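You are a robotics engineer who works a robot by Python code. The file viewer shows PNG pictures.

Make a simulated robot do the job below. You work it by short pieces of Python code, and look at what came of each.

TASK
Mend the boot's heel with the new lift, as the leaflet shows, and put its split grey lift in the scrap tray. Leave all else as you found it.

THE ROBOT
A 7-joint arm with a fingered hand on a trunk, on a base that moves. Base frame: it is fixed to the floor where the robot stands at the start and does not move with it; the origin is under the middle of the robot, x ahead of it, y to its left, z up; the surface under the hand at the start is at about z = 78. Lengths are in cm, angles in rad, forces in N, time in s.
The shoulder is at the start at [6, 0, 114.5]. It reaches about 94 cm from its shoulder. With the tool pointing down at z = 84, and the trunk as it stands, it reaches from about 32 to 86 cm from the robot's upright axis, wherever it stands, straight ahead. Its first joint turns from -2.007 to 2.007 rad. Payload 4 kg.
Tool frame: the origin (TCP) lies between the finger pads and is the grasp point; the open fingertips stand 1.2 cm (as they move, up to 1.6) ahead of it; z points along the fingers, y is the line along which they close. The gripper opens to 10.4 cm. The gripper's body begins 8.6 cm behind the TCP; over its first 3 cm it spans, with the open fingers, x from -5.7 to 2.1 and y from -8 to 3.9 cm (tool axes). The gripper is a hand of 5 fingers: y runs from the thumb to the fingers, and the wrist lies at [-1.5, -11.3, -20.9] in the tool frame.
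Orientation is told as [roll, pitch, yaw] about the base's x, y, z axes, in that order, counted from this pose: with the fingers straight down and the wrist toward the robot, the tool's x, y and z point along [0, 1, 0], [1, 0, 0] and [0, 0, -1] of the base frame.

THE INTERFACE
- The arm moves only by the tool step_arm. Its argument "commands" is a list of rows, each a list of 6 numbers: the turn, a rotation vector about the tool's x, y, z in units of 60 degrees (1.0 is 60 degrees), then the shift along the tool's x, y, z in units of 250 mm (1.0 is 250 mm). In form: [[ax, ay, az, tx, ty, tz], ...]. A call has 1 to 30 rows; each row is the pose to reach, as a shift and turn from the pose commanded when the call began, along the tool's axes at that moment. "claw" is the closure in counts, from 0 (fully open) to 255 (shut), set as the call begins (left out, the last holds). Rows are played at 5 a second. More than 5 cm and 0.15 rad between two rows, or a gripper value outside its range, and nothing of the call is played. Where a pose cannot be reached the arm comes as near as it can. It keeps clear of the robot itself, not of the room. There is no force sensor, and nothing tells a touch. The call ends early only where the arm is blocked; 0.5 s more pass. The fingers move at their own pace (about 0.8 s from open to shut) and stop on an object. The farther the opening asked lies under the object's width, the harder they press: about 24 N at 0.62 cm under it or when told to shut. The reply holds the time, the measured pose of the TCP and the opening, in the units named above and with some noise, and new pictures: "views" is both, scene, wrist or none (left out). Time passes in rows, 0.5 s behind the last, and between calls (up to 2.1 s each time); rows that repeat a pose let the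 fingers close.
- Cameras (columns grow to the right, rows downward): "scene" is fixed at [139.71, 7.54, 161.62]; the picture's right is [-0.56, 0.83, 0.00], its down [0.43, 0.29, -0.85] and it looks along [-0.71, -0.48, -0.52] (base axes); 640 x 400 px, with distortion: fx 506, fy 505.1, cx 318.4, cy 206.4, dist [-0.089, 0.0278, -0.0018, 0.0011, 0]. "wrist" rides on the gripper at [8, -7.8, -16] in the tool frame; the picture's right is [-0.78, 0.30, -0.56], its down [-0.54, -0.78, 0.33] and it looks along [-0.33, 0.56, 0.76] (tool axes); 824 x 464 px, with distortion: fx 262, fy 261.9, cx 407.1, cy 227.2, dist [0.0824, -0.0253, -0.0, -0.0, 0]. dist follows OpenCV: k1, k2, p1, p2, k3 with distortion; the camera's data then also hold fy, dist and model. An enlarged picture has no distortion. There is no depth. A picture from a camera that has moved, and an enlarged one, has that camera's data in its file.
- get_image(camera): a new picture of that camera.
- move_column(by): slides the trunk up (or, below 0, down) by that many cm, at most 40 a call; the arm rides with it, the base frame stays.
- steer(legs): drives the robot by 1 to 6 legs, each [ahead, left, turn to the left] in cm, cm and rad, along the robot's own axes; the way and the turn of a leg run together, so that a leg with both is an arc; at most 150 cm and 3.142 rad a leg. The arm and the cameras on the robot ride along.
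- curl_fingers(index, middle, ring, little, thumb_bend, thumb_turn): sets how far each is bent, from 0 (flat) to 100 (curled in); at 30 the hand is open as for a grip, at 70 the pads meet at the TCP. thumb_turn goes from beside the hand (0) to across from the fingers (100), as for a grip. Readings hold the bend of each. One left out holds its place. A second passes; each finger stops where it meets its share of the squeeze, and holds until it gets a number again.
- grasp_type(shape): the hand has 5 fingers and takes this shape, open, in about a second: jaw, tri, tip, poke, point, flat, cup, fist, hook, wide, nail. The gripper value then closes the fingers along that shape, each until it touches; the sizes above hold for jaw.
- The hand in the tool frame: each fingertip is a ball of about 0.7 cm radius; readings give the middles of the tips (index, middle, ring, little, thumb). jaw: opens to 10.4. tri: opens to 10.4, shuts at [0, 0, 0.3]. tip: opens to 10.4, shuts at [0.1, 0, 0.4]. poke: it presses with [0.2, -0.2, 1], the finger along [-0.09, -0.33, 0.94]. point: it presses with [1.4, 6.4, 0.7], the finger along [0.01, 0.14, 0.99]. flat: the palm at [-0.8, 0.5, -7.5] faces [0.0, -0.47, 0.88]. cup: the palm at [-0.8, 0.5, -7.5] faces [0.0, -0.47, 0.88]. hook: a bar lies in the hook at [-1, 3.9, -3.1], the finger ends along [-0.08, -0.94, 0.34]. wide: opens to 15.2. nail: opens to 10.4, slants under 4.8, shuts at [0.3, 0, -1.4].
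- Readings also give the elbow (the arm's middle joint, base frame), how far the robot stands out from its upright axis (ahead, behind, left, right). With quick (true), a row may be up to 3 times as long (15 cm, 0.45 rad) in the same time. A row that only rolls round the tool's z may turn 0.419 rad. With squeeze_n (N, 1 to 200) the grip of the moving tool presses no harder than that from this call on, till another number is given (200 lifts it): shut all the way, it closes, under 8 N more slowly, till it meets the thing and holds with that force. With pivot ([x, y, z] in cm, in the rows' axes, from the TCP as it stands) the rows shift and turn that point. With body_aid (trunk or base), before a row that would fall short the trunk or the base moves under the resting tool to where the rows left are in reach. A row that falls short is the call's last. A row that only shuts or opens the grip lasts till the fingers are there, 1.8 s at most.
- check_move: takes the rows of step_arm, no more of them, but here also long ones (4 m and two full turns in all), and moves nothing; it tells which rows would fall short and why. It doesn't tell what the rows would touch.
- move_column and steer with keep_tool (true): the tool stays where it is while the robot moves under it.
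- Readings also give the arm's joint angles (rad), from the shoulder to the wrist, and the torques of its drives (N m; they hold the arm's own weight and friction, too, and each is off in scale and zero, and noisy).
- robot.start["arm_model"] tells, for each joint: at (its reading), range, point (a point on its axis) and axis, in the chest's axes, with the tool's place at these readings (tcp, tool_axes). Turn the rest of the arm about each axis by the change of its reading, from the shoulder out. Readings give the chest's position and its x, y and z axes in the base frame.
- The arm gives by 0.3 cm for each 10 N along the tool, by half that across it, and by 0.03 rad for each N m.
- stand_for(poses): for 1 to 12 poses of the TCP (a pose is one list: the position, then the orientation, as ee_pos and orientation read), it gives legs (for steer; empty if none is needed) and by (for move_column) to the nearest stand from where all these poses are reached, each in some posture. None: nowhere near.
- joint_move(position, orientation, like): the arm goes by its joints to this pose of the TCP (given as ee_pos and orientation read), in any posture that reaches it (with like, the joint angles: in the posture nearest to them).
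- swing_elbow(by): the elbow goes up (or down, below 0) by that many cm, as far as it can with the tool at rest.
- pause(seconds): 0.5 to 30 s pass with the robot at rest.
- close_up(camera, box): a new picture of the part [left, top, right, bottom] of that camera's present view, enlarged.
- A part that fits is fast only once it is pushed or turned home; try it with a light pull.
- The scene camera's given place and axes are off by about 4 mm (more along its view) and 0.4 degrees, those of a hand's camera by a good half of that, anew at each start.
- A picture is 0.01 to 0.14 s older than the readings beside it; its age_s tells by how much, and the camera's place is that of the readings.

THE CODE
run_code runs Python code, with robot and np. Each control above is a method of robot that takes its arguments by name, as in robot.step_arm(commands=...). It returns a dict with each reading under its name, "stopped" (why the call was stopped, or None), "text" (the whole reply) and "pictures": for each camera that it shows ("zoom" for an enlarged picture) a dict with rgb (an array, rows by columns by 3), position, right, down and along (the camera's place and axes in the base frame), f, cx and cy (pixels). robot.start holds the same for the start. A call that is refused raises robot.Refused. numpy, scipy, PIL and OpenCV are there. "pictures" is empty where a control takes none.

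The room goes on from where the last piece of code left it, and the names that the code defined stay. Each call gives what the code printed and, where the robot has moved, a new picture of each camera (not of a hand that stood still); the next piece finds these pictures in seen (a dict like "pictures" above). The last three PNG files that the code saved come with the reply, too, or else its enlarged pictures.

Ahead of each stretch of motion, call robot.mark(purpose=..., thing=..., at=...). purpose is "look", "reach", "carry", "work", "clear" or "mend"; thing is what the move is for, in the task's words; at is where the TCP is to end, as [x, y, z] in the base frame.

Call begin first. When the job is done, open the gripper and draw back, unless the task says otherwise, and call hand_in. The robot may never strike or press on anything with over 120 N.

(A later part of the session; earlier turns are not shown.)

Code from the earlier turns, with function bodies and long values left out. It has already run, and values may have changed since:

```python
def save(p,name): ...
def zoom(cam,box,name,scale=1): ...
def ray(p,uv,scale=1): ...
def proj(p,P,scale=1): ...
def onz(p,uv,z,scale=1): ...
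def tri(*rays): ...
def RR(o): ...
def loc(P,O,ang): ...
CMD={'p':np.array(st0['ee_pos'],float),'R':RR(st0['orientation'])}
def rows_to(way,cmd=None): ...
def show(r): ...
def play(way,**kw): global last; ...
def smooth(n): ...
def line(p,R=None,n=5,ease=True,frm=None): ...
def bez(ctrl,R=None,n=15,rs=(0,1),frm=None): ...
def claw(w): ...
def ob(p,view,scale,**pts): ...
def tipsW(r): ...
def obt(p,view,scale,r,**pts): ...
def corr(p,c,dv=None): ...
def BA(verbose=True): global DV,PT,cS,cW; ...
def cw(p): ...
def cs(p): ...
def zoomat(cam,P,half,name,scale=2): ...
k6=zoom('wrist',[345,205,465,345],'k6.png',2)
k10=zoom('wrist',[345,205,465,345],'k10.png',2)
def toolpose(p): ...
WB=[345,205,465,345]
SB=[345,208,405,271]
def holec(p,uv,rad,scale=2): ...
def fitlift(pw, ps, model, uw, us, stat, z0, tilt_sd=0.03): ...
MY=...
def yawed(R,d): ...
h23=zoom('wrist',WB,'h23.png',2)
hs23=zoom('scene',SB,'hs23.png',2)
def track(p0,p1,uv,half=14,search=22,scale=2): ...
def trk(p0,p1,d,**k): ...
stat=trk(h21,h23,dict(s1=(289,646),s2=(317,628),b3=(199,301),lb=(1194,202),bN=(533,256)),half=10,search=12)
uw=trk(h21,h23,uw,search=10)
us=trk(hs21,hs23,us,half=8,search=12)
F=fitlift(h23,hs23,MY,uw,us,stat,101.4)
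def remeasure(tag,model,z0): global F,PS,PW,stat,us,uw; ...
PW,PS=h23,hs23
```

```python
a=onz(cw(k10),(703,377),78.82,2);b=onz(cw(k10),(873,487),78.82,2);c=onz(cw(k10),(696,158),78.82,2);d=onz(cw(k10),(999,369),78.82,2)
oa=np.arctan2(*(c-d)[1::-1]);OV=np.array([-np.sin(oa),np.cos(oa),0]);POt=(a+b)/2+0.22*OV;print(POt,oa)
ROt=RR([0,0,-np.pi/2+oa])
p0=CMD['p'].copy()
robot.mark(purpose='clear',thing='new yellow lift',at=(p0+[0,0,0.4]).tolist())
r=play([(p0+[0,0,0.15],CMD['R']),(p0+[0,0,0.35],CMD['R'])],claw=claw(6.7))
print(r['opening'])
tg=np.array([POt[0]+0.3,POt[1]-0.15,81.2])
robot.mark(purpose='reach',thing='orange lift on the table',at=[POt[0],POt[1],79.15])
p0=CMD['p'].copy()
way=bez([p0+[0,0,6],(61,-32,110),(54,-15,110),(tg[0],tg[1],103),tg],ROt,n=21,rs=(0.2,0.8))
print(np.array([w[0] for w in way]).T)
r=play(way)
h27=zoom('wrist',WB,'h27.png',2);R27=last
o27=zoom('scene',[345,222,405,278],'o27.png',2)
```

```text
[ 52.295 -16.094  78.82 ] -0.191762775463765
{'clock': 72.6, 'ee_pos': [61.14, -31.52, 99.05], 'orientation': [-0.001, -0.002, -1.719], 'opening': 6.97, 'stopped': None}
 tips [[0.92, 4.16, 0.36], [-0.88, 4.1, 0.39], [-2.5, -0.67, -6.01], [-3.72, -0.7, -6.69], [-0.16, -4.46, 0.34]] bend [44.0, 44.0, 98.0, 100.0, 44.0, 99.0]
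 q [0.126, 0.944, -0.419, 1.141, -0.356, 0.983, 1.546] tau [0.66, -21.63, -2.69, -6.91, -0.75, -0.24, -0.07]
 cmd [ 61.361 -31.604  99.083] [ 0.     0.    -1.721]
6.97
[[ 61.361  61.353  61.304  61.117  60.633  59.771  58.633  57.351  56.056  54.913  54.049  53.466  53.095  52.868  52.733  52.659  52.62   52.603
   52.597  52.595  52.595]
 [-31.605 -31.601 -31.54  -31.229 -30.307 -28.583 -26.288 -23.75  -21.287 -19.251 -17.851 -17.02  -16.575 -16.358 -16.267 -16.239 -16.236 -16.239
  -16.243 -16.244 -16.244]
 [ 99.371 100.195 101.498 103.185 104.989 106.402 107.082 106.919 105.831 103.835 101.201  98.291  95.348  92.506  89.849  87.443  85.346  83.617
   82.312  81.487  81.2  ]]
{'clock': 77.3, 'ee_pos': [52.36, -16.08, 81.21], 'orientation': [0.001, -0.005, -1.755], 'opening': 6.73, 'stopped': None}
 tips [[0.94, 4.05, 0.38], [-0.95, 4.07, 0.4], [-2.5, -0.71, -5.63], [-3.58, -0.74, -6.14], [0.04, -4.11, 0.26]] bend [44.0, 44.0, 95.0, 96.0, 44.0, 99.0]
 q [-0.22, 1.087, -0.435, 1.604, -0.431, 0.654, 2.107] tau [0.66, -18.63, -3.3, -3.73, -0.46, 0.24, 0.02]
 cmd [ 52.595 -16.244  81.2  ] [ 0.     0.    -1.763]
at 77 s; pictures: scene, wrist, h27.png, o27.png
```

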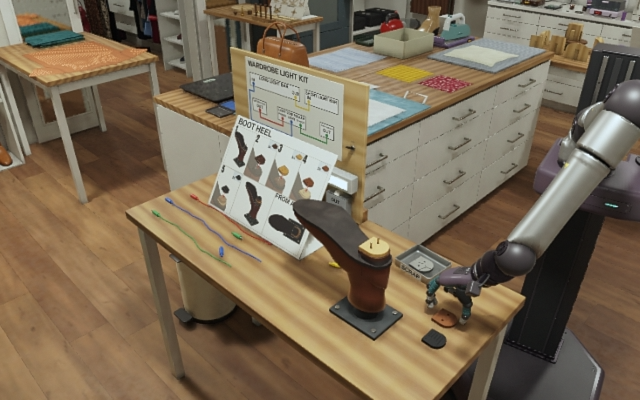

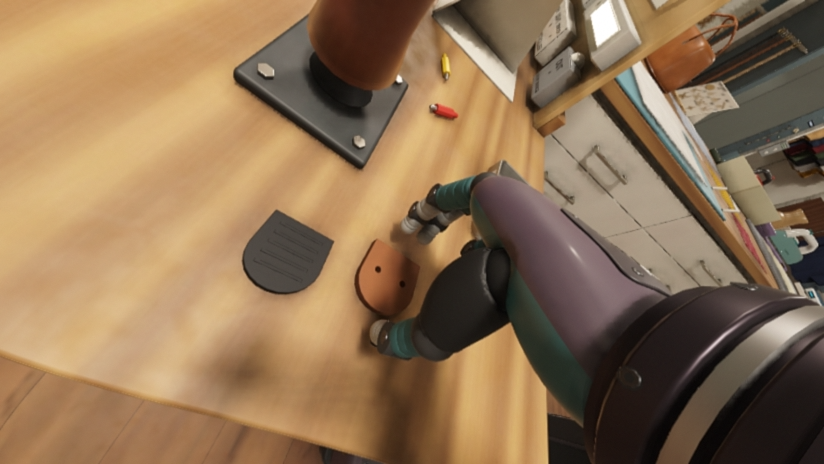

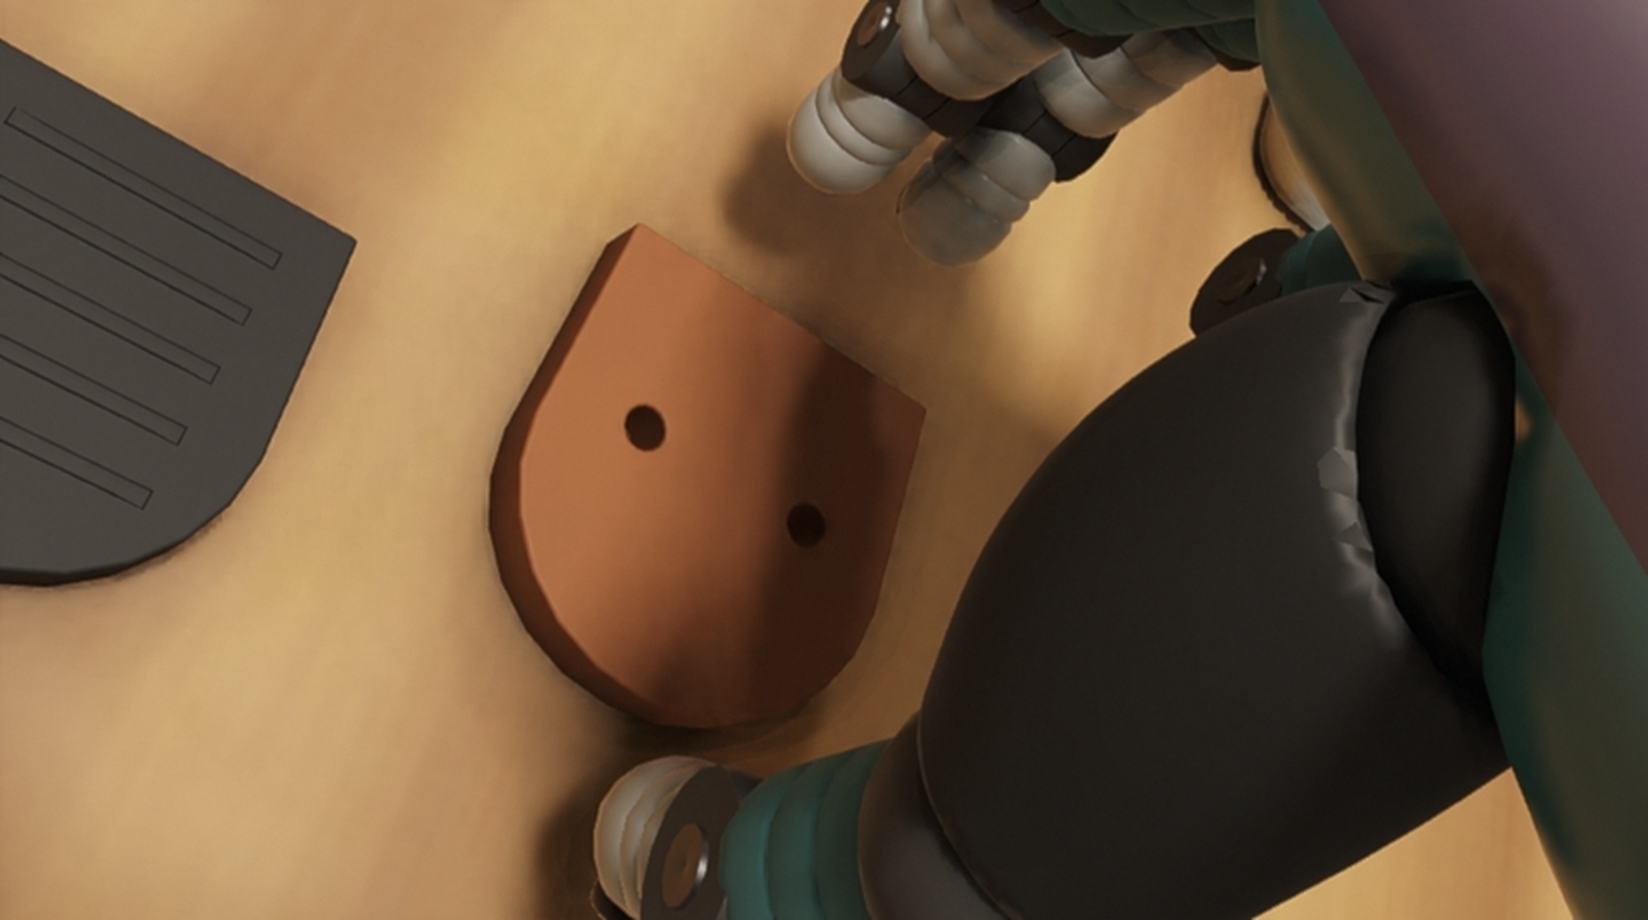

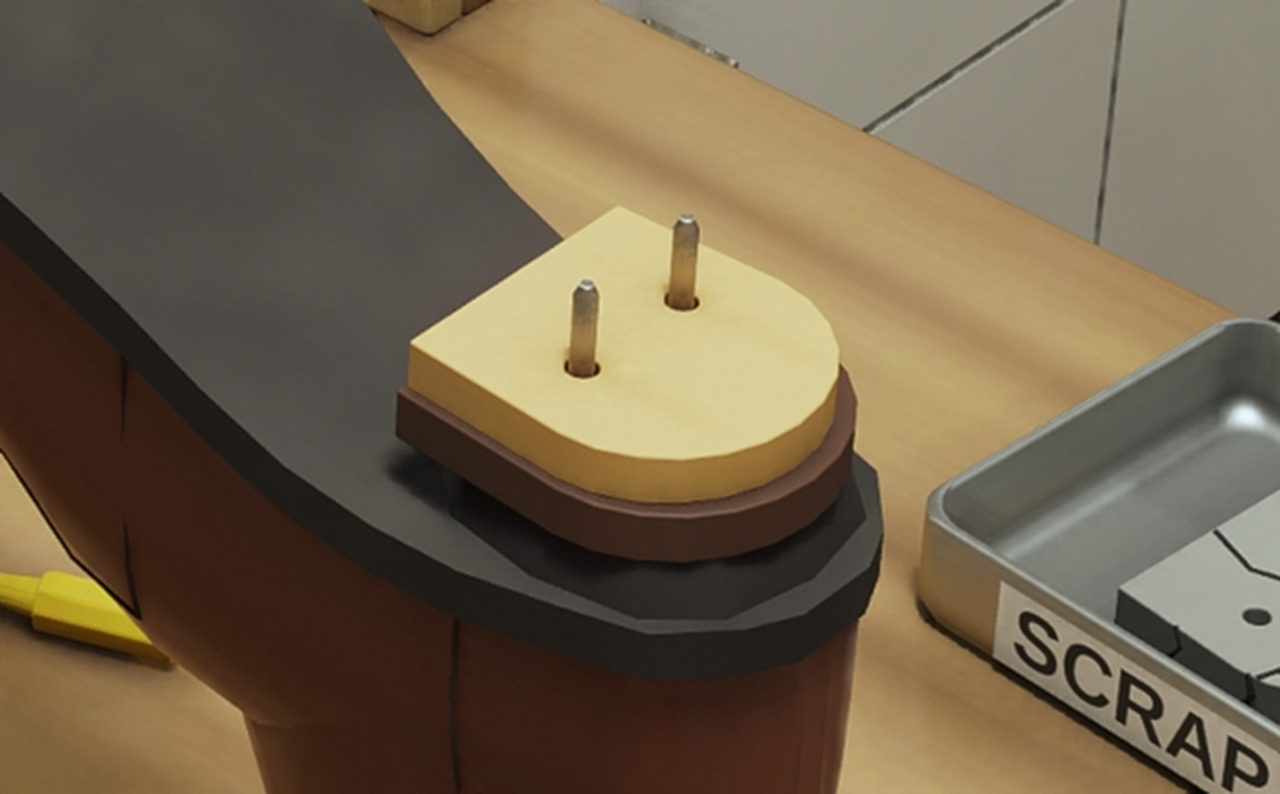

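```python
a=onz(cw(h27),(645,427),78.82,2);b=onz(cw(h27),(806,525),78.82,2)
pc,_=toolpose(h27);ctr=(a+b)/2+0.22*OV;print(ctr,pc,np.linalg.norm(a-b))
tg=CMD['p']+np.r_[(ctr-pc)[:2],0];tg[2]=79.04;print(tg)
r=play(line(tg,None,n=5))
r=play([(tg,CMD['R'])]*4,claw=255,squeeze_n=22)
h28=zoom('wrist',WB,'h28.png',2);R28=last
```

```text
[ 52.296 -16.031  78.82 ] [ 52.393 -16.028  81.168] 2.414452123381766
[ 52.498 -16.246  79.04 ]
{'clock': 78.8, 'ee_pos': [52.21, -16.18, 79.07], 'orientation': [-0.001, -0.005, -1.755], 'opening': 6.77, 'stopped': None}
 tips [[0.94, 4.05, 0.38], [-0.85, 4.14, 0.41], [-2.5, -0.71, -5.63], [-3.58, -0.74, -6.14], [0.04, -4.11, 0.26]] bend [44.0, 44.0, 95.0, 96.0, 44.0, 99.0]
 q [-0.22, 1.136, -0.436, 1.59, -0.426, 0.628, 2.124] tau [-0.24, -18.12, -3.07, -3.43, -0.31, 0.26, 0.05]
 cmd [ 52.498 -16.246  79.04 ] [ 0.     0.    -1.763]
{'clock': 80.2, 'ee_pos': [52.18, -16.22, 79.11], 'orientation': [-0.001, -0.003, -1.755], 'opening': 4.43, 'stopped': None}
 tips [[0.86, 2.8, 0.39], [-0.88, 2.83, 0.38], [-2.52, -0.7, -5.76], [-3.53, -0.79, -6.49], [-0.03, -3.21, 0.27]] bend [54.0, 55.0, 97.0, 98.0, 53.0, 100.0]
 q [-0.218, 1.136, -0.435, 1.59, -0.424, 0.627, 2.122] tau [1.44, -18.19, -3.35, -2.5, -0.43, 0.26, -0.05]
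 cmd [ 52.498 -16.246  79.04 ] [ 0.     0.    -1.763]
at 80 s; pictures: scene, wrist, h28.png
```

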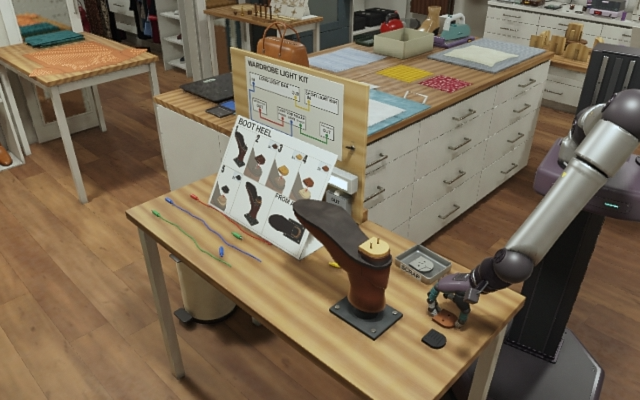

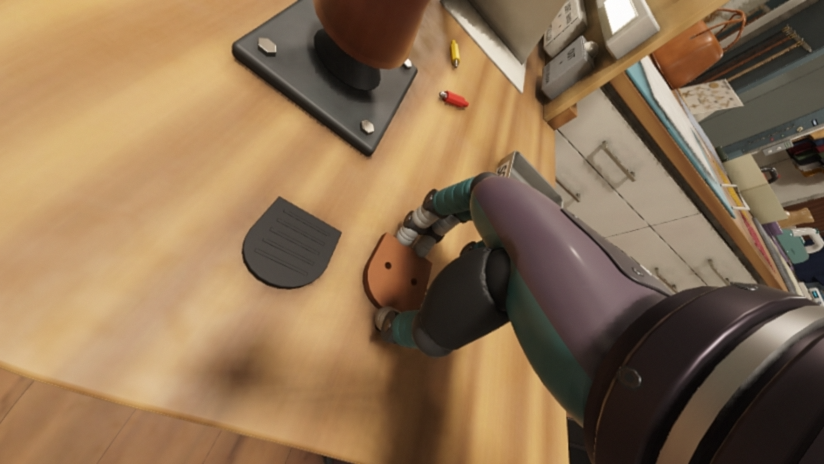

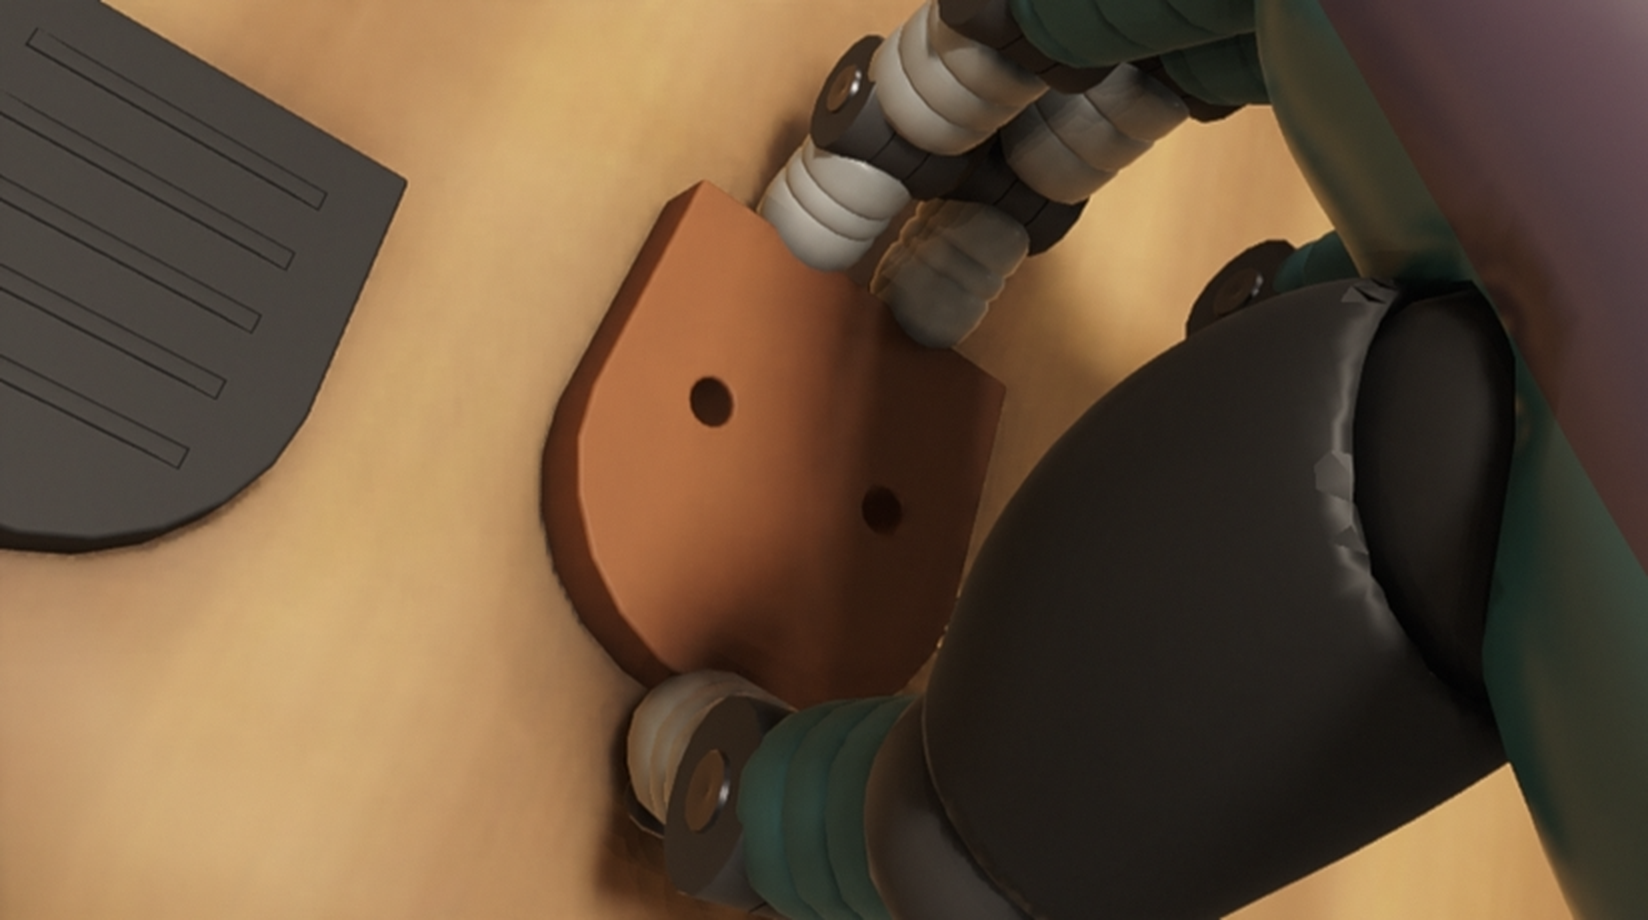

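```python
def inhand(p,pts,tz):
    pc,R=toolpose(p);out=[]
    for q in pts:
        o,d=ray(cw(p),q,2);o=R.T@(o-pc);d=R.T@d;out.append(o+d*(tz-o[2])/d[2])
    return np.array(out)
Hy2=inhand(h23,[(715.9,396.2),(888,503.7)],0.33);Ho=inhand(h28,[holec(h28,(711,401),11),holec(h28,(882,509),11)],0.30)
ang=lambda H:np.arctan2(*(H[0]-H[1])[1::-1])
print(Hy2.mean(0),ang(Hy2),Ho.mean(0),ang(Ho),np.linalg.norm(Ho[0]-Ho[1]))
Rref=RR([0,0,-1.723]);Pref=np.array([61.35,-31.6,101.63])
RO=yawed(Rref,ang(Ho)-ang(Hy2));hov=Pref+Rref@Hy2.mean(0)-RO@Ho.mean(0)+[0,0,0.2];print(hov)
robot.mark(purpose='carry',thing='orange lift back to the heel pins',at=hov.tolist())
p0=CMD['p'].copy()
way=bez([p0+[0,0,24],(54,-16,109),(61.3,-31.8,108.5),hov+[0,0,3],hov],RO,n=23,rs=(0.2,0.8))
print(np.array([w[0] for w in way]).T)
r=play(way+[way[-1]])
h29=zoom('wrist',WB,'h29.png',2);R29=last
hs29=zoom('scene',SB,'hs29.png',2)
```

```text
[0.059 0.037 0.33 ] 0.011545830170322114 [ 0.118 -0.076  0.3  ] 0.022859784268812428 2.3830051558767478
[ 61.276 -31.704 101.8  ]
[[ 52.498  52.498  52.502  52.512  52.532  52.572  52.641  52.756  52.936  53.213  53.628  54.23   55.054  56.077  57.197  58.3    59.308  60.164
   60.803  61.157  61.263  61.276  61.276]
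 [-16.246 -16.246 -16.246 -16.248 -16.256 -16.277 -16.327 -16.43  -16.622 -16.962 -17.532 -18.441 -19.787 -21.566 -23.615 -25.714 -27.691 -29.409
  -30.721 -31.455 -31.678 -31.704 -31.704]
 [ 79.272  79.94   81.002  82.417  84.144  86.14   88.364  90.77   93.314  95.938  98.567 101.081 103.292 104.972 105.998 106.409 106.309 105.779
  104.871 103.728 102.699 102.032 101.8  ]]
{'clock': 85.2, 'ee_pos': [61.18, -31.65, 101.79], 'orientation': [-0.006, -0.001, -1.712], 'opening': 4.06, 'stopped': None}
 tips [[0.92, 2.74, 0.39], [-0.83, 2.68, 0.34], [-2.52, -0.52, -6.49], [-3.71, -0.52, -7.08], [-0.03, -3.21, 0.27]] bend [54.0, 55.0, 100.0, 100.0, 55.0, 100.0]
 q [0.133, 0.902, -0.417, 1.122, -0.356, 1.031, 1.501] tau [0.57, -20.92, -3.29, -7.24, -0.79, -0.24, 0.02]
 cmd [ 61.276 -31.704 101.8  ] [ 0.     0.    -1.712]
at 85 s; pictures: scene, wrist, h29.png, hs29.png
```

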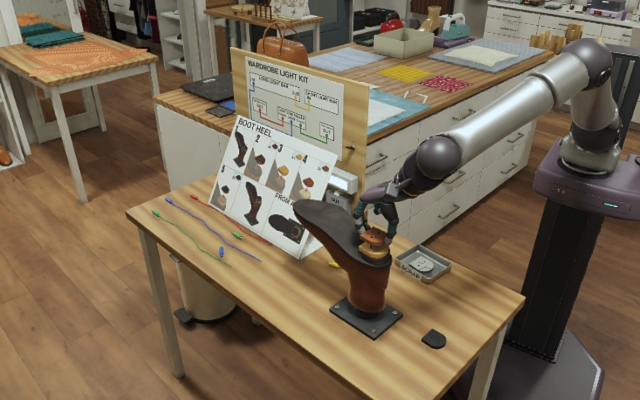

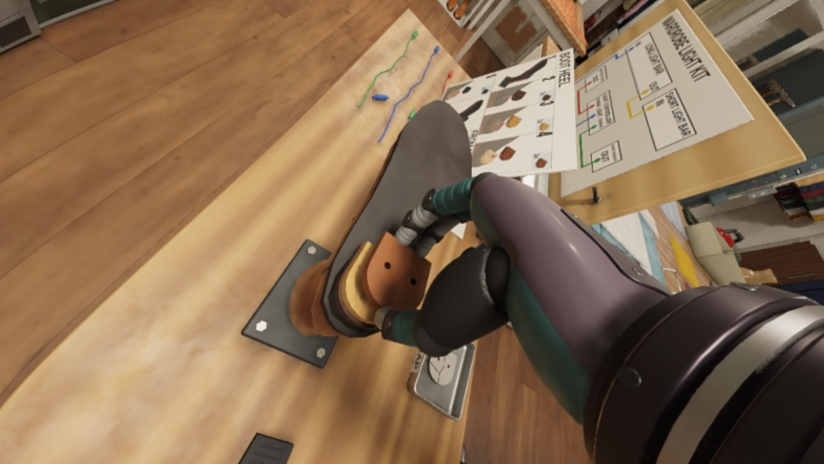

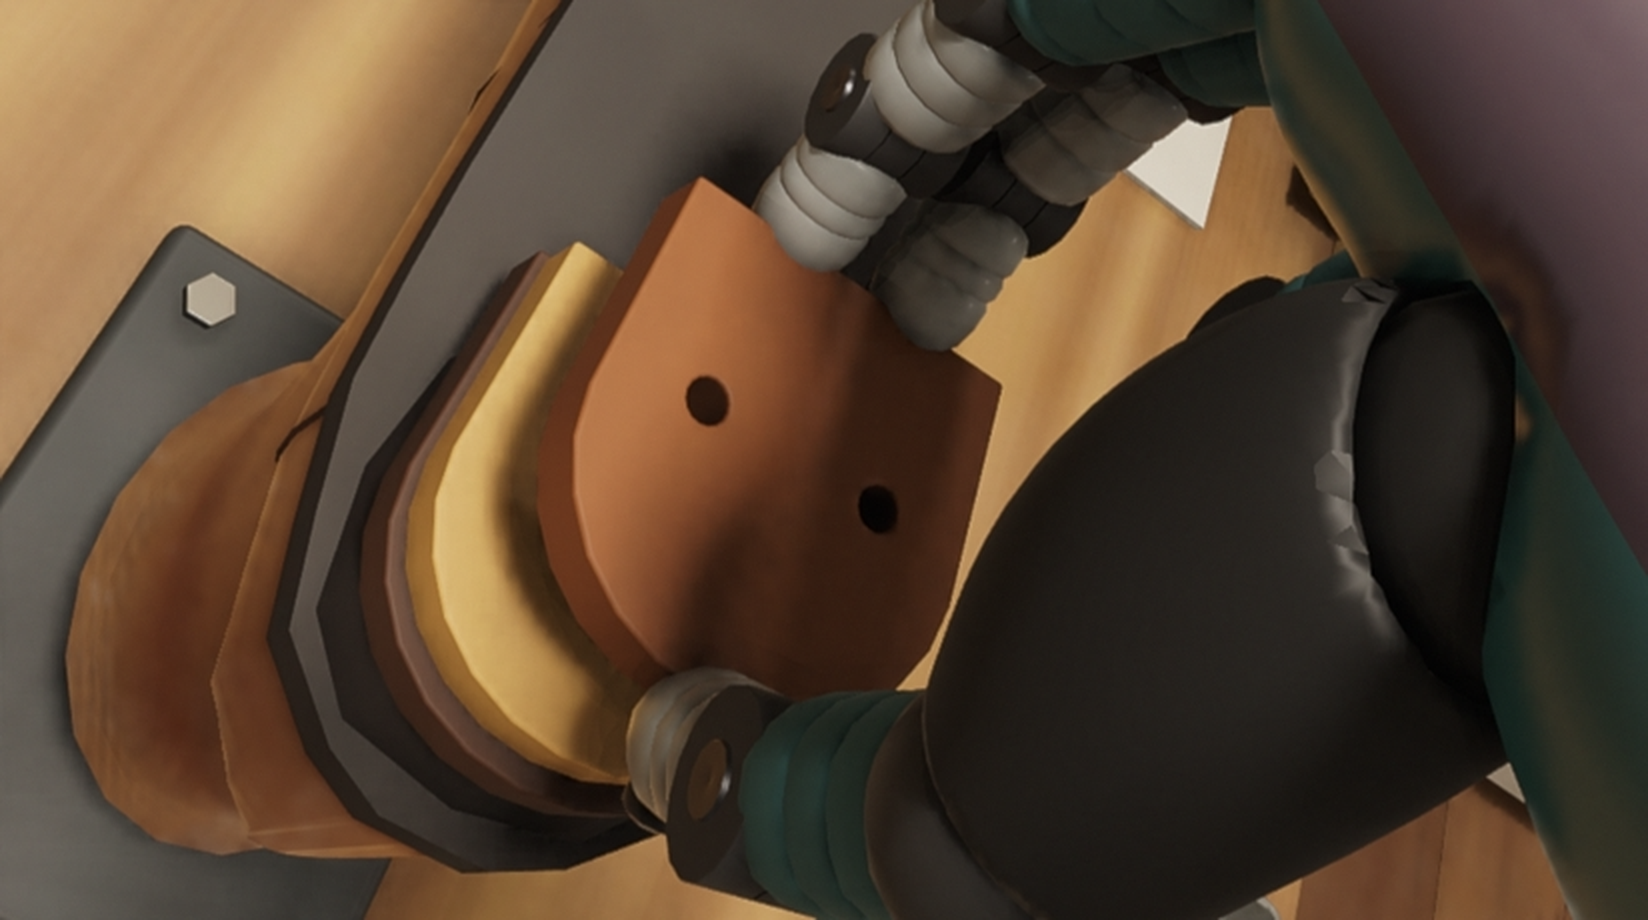

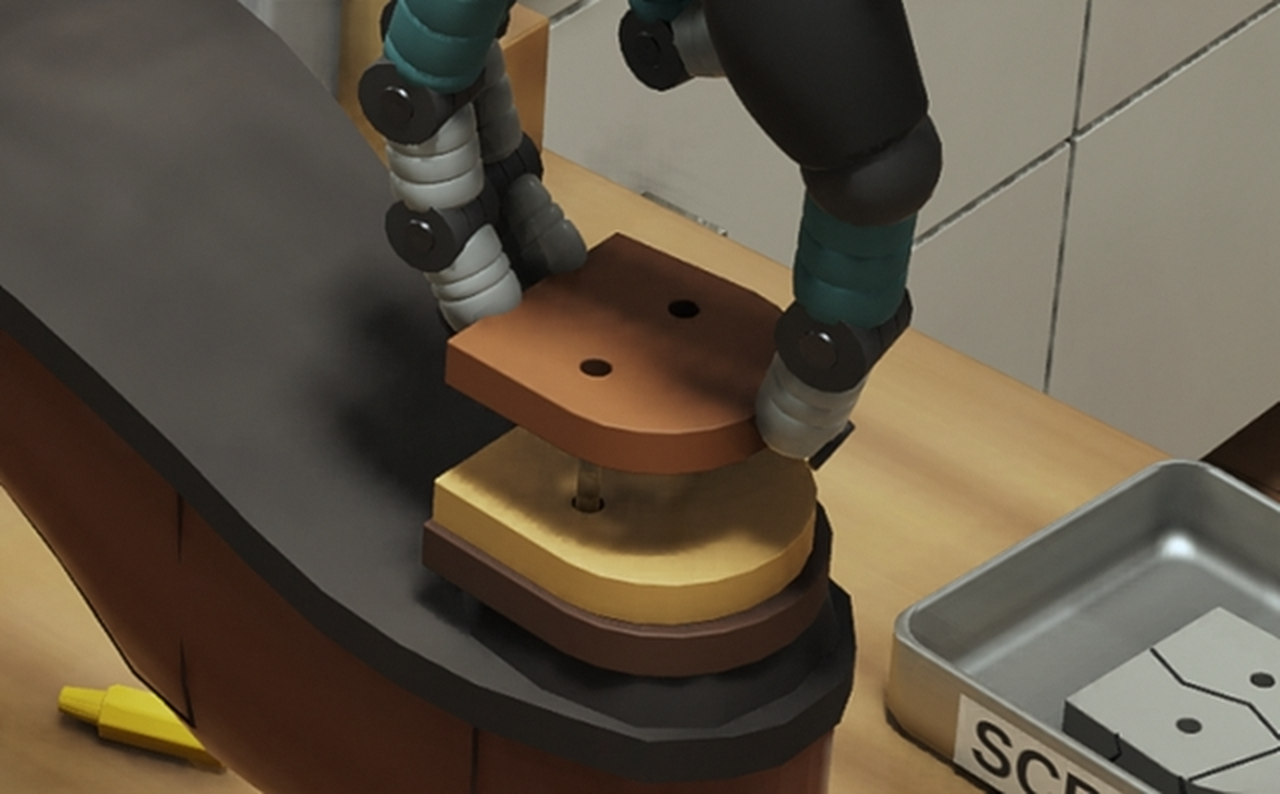

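```python
MO={'h1':np.array([1.2,0,0]),'h2':np.array([-1.2,0,0]),'A':np.array([2.305,-2.3,0]),'B':np.array([-2.305,-2.3,0]),'Ab':np.array([2.305,-2.3,-0.9])}
uw={'h1':holec(h29,(707,400),11),'h2':holec(h29,(878,509),11),'A':(701,176),'B':(1002,386)}
us={'h1':holec(hs29,(595,367),6.5),'h2':holec(hs29,(683,308),6.5),'A':(447,343),'B':(619,233),'Ab':(445,383)}
stat=trk(h23,h29,dict(s1=(291.7,630.4),s2=(319.8,613.1),b3=(201.8,292.8),lb=(1196.9,201)),half=10,search=18);stat['bN']=(539,251);print(stat)
PW,PS=h29,hs29
F=fitlift(h29,hs29,MO,uw,us,stat,101.5)
```

```text
{'s1': array([289.056, 630.961]), 's2': array([317.27 , 614.791]), 'b3': array([211.71 , 298.297]), 'lb': array([1204.977,  226.746]), 'bN': (539, 251)}
top centre [ 61.253 -31.585 101.53 ] rpy [ 0.011 -0.007 -0.159] sd [0.025 0.015 0.024 0.006 0.005 0.003] 
 dv [-0.053 -0.099  0.006  0.001 -0.001 -0.001] res [-0.1 -0.   0.2 -2.3 -0.6  1.1 -0.2  0.1  0.3  0.7  0.1 -0.3  0.1  0.8 -0.3  0.3  0.3 -0.5 -0.5 -0.3  0.7  0.5 -0.3 -1.3 -1.1 -0.6 -0.4  1.5]
bottom centre - pin tips [ 0.03  -0.02   0.374]  yaw err 0.010642114257867735
at 85 s; pictures: none, as the robot has not moved
```

```python
robot.mark(purpose='work',thing='orange lift: slide it onto the pins',at=[61.2,-31.65,99.9])
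r=play(line(CMD['p']+[0.02,0.02,-0.95],yawed(CMD['R'],-0.004),n=5,ease=False))
F=remeasure('30',MO,100.6)
if F[2][2]<-0.42 and abs(F[0][2]-100.58)<0.2:
    r=play(line(CMD['p']+[0,0,-1.22],None,n=5))
    h31=zoom('wrist',WB,'h31.png',2);hs31=zoom('scene',SB,'hs31.png',2)
```

```text
{'clock': 86.6, 'ee_pos': [60.99, -31.49, 100.86], 'orientation': [-0.006, -0.001, -1.712], 'opening': 4.06, 'stopped': None}
 tips [[0.92, 2.74, 0.39], [-0.83, 2.68, 0.34], [-2.52, -0.52, -6.49], [-3.71, -0.52, -7.08], [-0.03, -3.21, 0.27]] bend [54.0, 55.0, 100.0, 100.0, 55.0, 100.0]
 q [0.129, 0.915, -0.419, 1.136, -0.356, 1.011, 1.515] tau [0.1, -20.81, -3.25, -7.07, -0.74, -0.24, 0.03]
 cmd [ 61.296 -31.684 100.85 ] [ 0.     0.    -1.716]
top centre [ 60.586 -31.897  99.675] rpy [-0.72   0.211 -0.217] sd [0.024 0.015 0.023 0.012 0.008 0.006] 
 dv [ 0.024  0.037  0.539 -0.    -0.005 -0.005] res [  0.5  -3.7   0.   -5.3   1.5   3.2  -4.2   0.1  -2.2   2.2 -13.8   5.5  -6.3  -8.2  11.5   9.4  34.8   0.4  -8.4  19.1  -2.1 -79.4   5.   18.1
  13.9 147.5  -4.8 -32.5]
bottom centre - pin tips [-0.912 -0.89  -1.243]  yaw err -0.046932661833654604
at 87 s; pictures: scene, wrist, hw_30.png, hs_30.png
```

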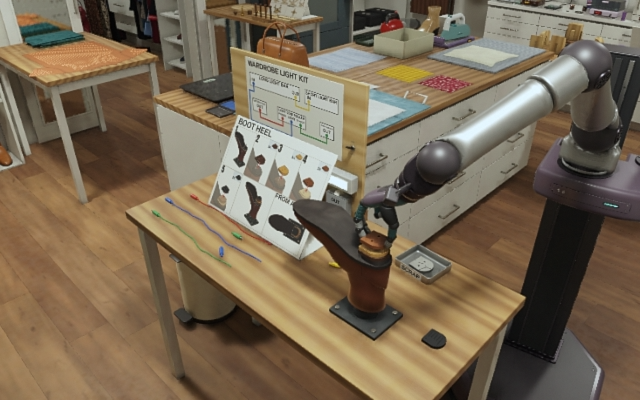

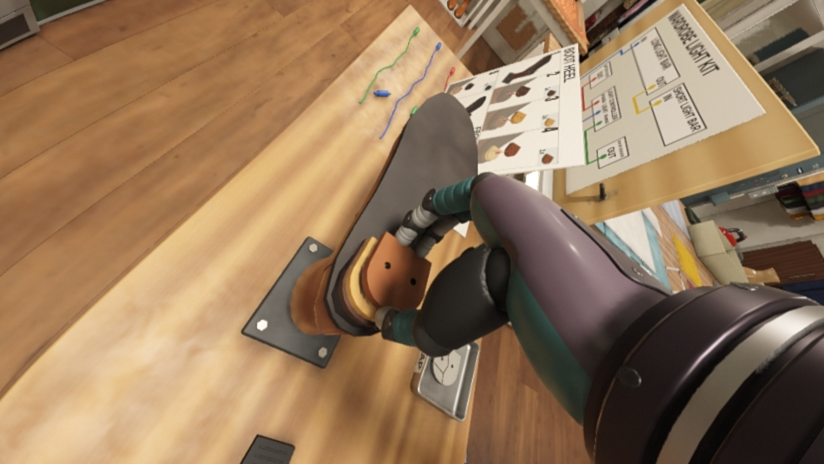

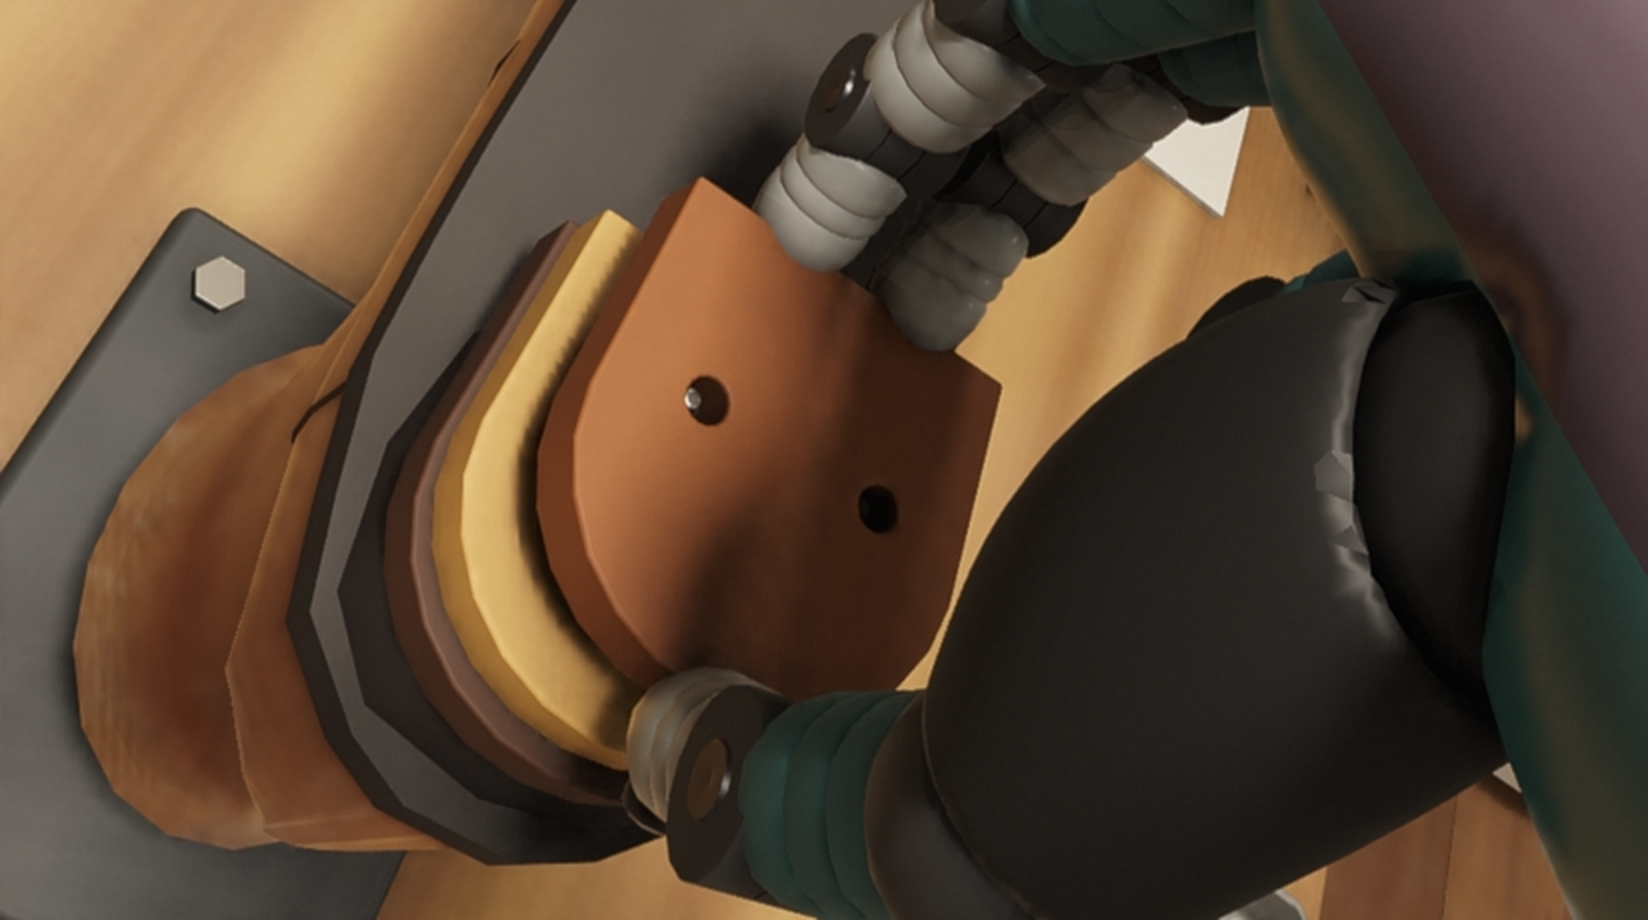

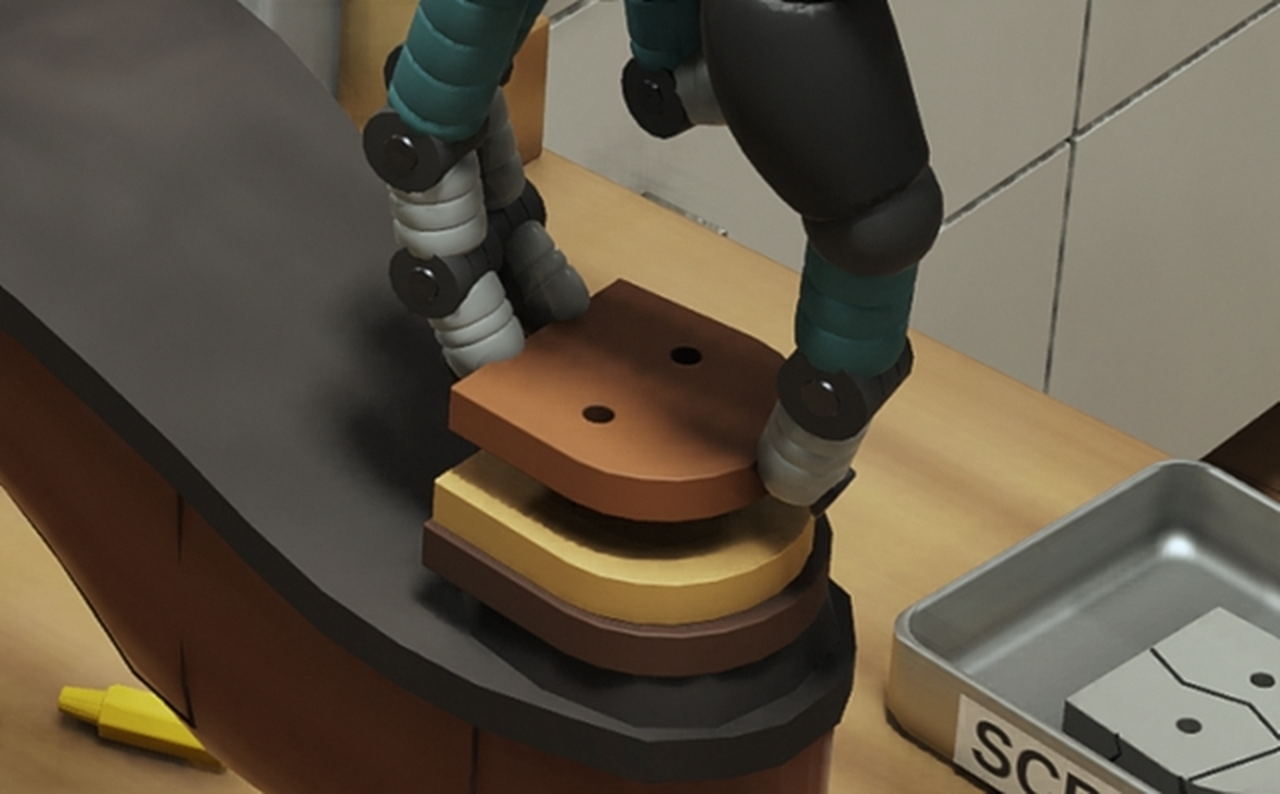

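```python
r=play(line(CMD['p']+[0.02,-0.05,-1.25],None,n=5))
h31=zoom('wrist',WB,'h31.png',2);hs31=zoom('scene',SB,'hs31.png',2)
```

```text
{'clock': 87.7, 'ee_pos': [61.09, -31.38, 99.88], 'orientation': [-0.006, -0.003, -1.712], 'opening': 4.06, 'stopped': None}
 tips [[0.92, 2.74, 0.39], [-0.83, 2.68, 0.34], [-2.52, -0.52, -6.49], [-3.71, -0.52, -7.08], [-0.03, -3.21, 0.27]] bend [54.0, 55.0, 100.0, 100.0, 55.0, 100.0]
 q [0.129, 0.932, -0.419, 1.131, -0.354, 0.998, 1.522] tau [0.62, -18.41, -2.3, -6.33, -0.41, -0.48, 0.09]
 cmd [ 61.316 -31.734  99.6  ] [ 0.     0.    -1.716]
at 88 s; pictures: scene, wrist, h31.png, hs31.png
```

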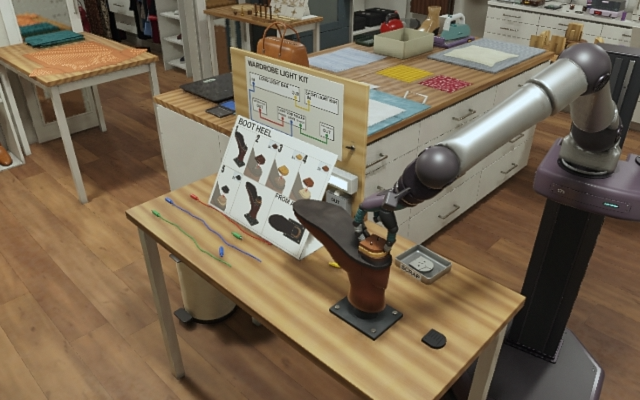

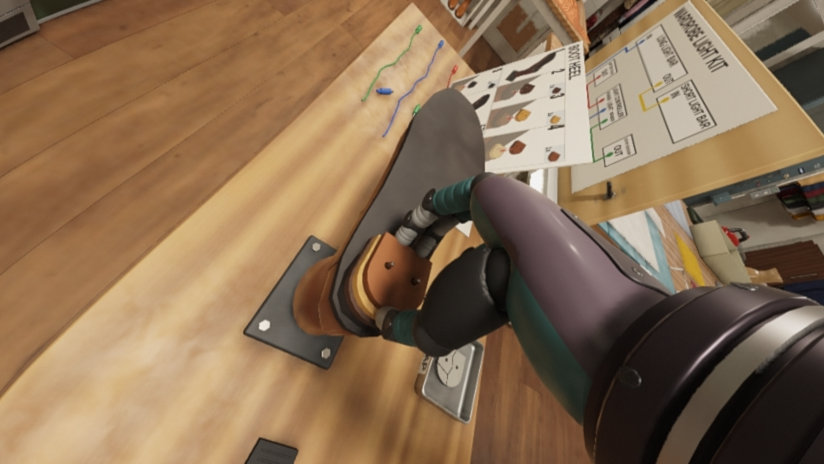

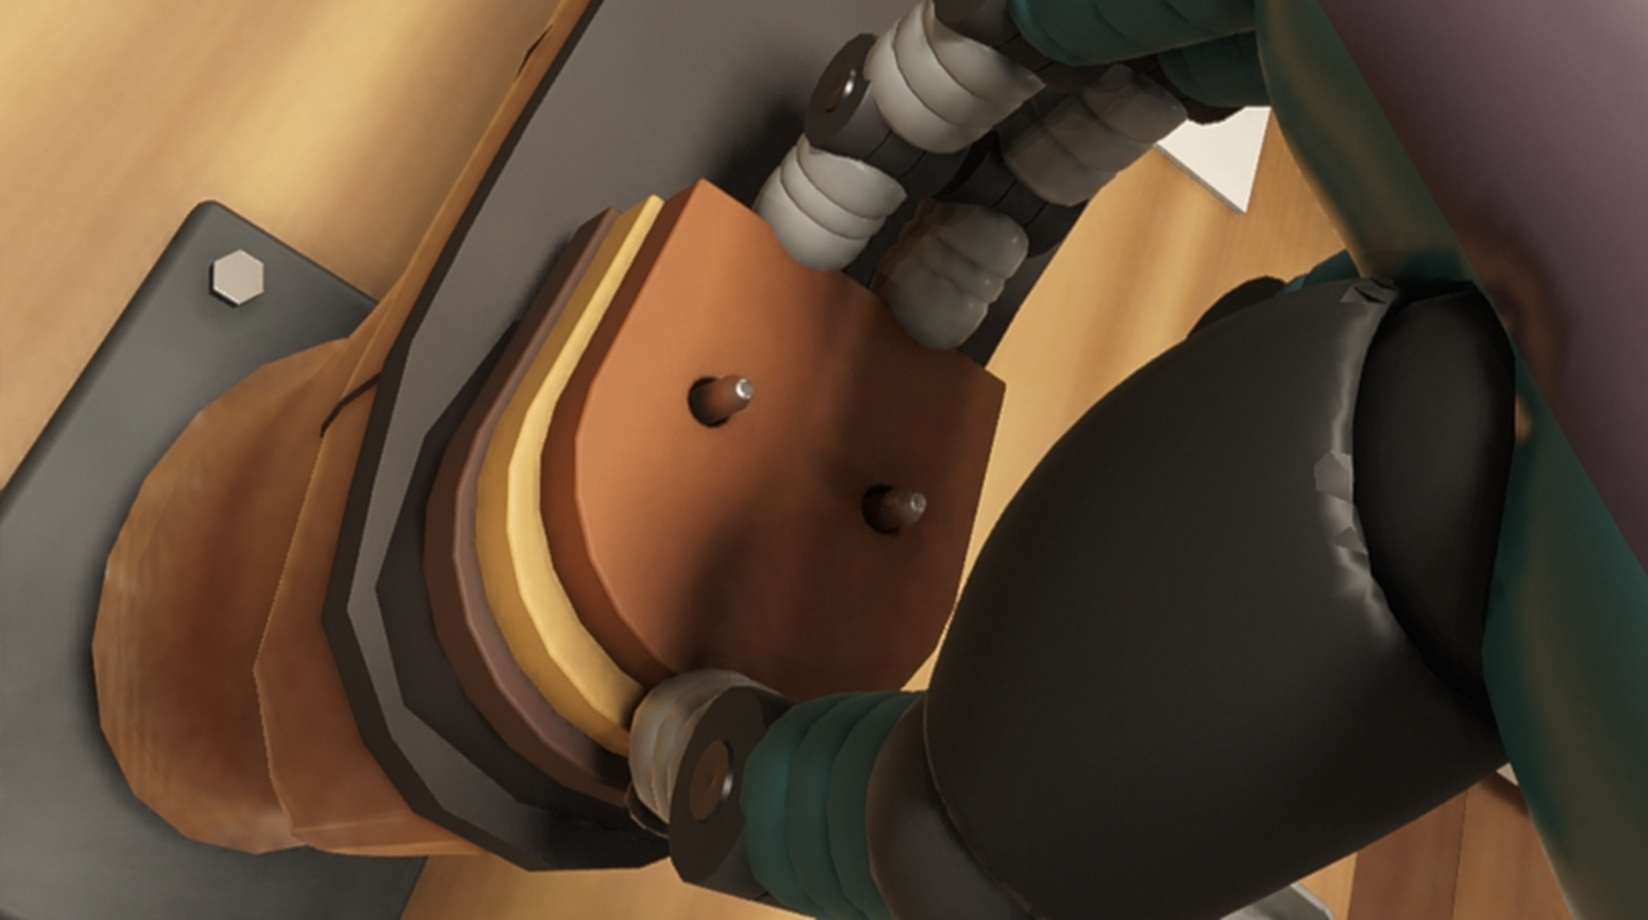

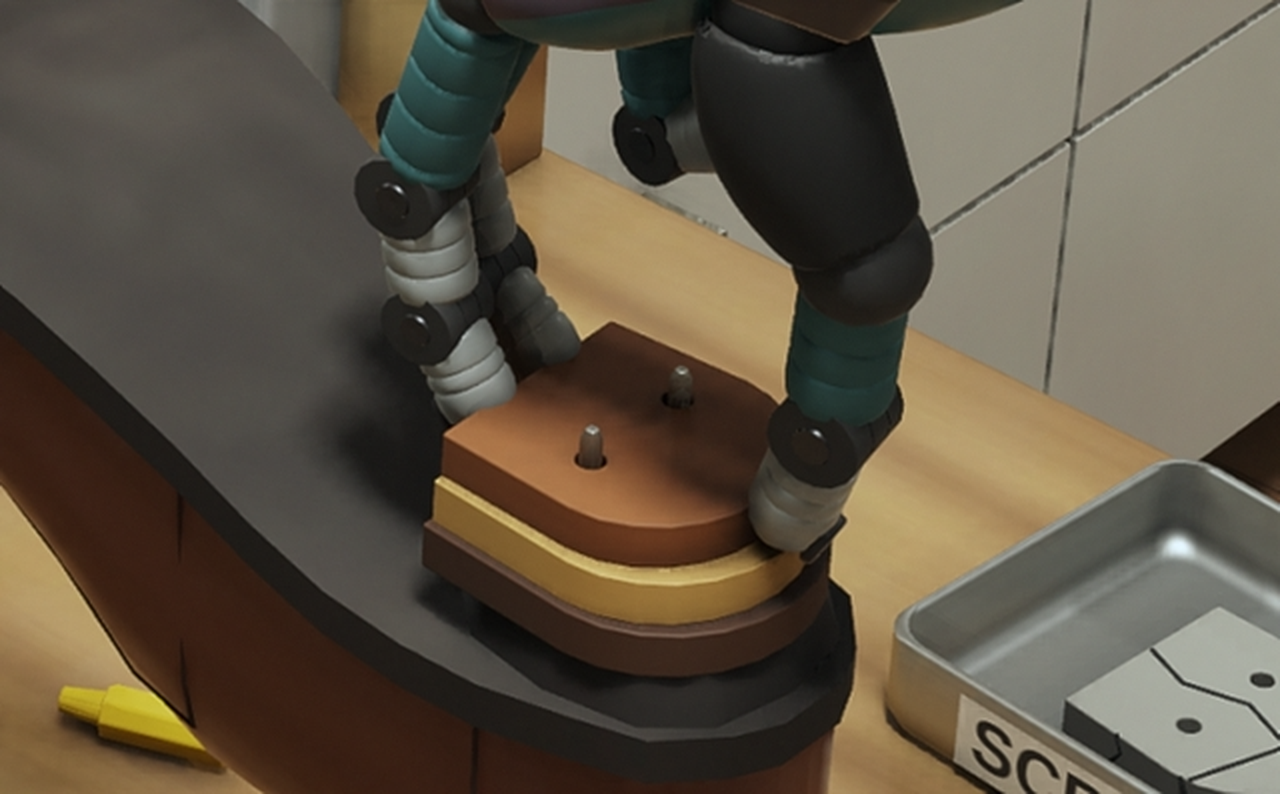

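```python
c=onz(cw(k6),(720,202),78.8,2);d=onz(cw(k6),(1003,385),78.8,2)
ka=np.arctan2(*(c-d)[1::-1]);KV=np.array([-np.sin(ka),np.cos(ka),0]);PKt=(c+d)/2+2.32*KV;print(PKt,ka)
RKt=RR([0,0,-np.pi/2+ka])
p0=CMD['p'].copy()
robot.mark(purpose='clear',thing='orange lift',at=(p0+[0,0,0.4]).tolist())
r=play([(p0+[0,0,0.15],CMD['R']),(p0+[0,0,0.35],CMD['R'])],claw=claw(6.3))
tg=np.array([PKt[0]+0.25,PKt[1]-0.13,81.2])
robot.mark(purpose='reach',thing='black top lift on the table',at=[PKt[0],PKt[1],79.1])
p0=CMD['p'].copy()
way=bez([p0+[0,0,6],(61.2,-31.5,109),(60,-14,110),(tg[0],tg[1],103),tg],RKt,n=20,rs=(0.2,0.8))
print(np.array([w[0] for w in way]).T)
r=play(way)
h32=zoom('wrist',WB,'h32.png',2);R32=last
o32=zoom('scene',[345,222,405,278],'o32.png',2)
```

```text
[ 59.809 -15.393  78.8  ] -0.1579431165720183
{'clock': 88.7, 'ee_pos': [60.95, -31.66, 99.91], 'orientation': [-0.006, -0.001, -1.712], 'opening': 6.42, 'stopped': None}
 tips [[0.97, 3.88, 0.44], [-0.84, 3.87, 0.36], [-2.51, -0.69, -5.99], [-3.74, -0.78, -6.56], [0.0, -4.11, 0.38]] bend [45.0, 46.0, 98.0, 99.0, 45.0, 100.0]
 q [0.127, 0.927, -0.421, 1.141, -0.354, 0.995, 1.522] tau [0.45, -21.34, -2.88, -7.04, -0.73, -0.15, -0.01]
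 cmd [ 61.316 -31.734  99.95 ] [ 0.     0.    -1.716]
[[ 61.316  61.313  61.299  61.248  61.128  60.95   60.744  60.532  60.347  60.215  60.137  60.094  60.073  60.064  60.06   60.059  60.059  60.059
   60.059  60.059]
 [-31.734 -31.719 -31.595 -31.037 -29.584 -27.298 -24.563 -21.724 -19.222 -17.457 -16.428 -15.893 -15.641 -15.539 -15.51  -15.51  -15.517 -15.521
  -15.523 -15.523]
 [100.254 101.126 102.494 104.213 105.825 106.807 106.996 106.276 104.529 101.953  98.995  95.968  93.029  90.27   87.761  85.567  83.751  82.376
   81.504  81.2  ]]
{'clock': 93.3, 'ee_pos': [59.79, -15.23, 81.04], 'orientation': [-0.005, -0.004, -1.726], 'opening': 6.38, 'stopped': None}
 tips [[0.78, 3.73, 0.45], [-0.84, 3.87, 0.36], [-2.48, -0.68, -5.48], [-3.56, -0.82, -6.22], [0.01, -3.98, 0.28]] bend [46.0, 46.0, 95.0, 96.0, 46.0, 100.0]
 q [-0.178, 1.19, -0.405, 1.306, -0.365, 0.824, 1.993] tau [0.0, -20.57, -3.29, -5.02, -0.62, 0.1, 0.06]
 cmd [ 60.059 -15.523  81.2  ] [ 0.     0.    -1.729]
at 93 s; pictures: scene, wrist, h32.png, o32.png
```

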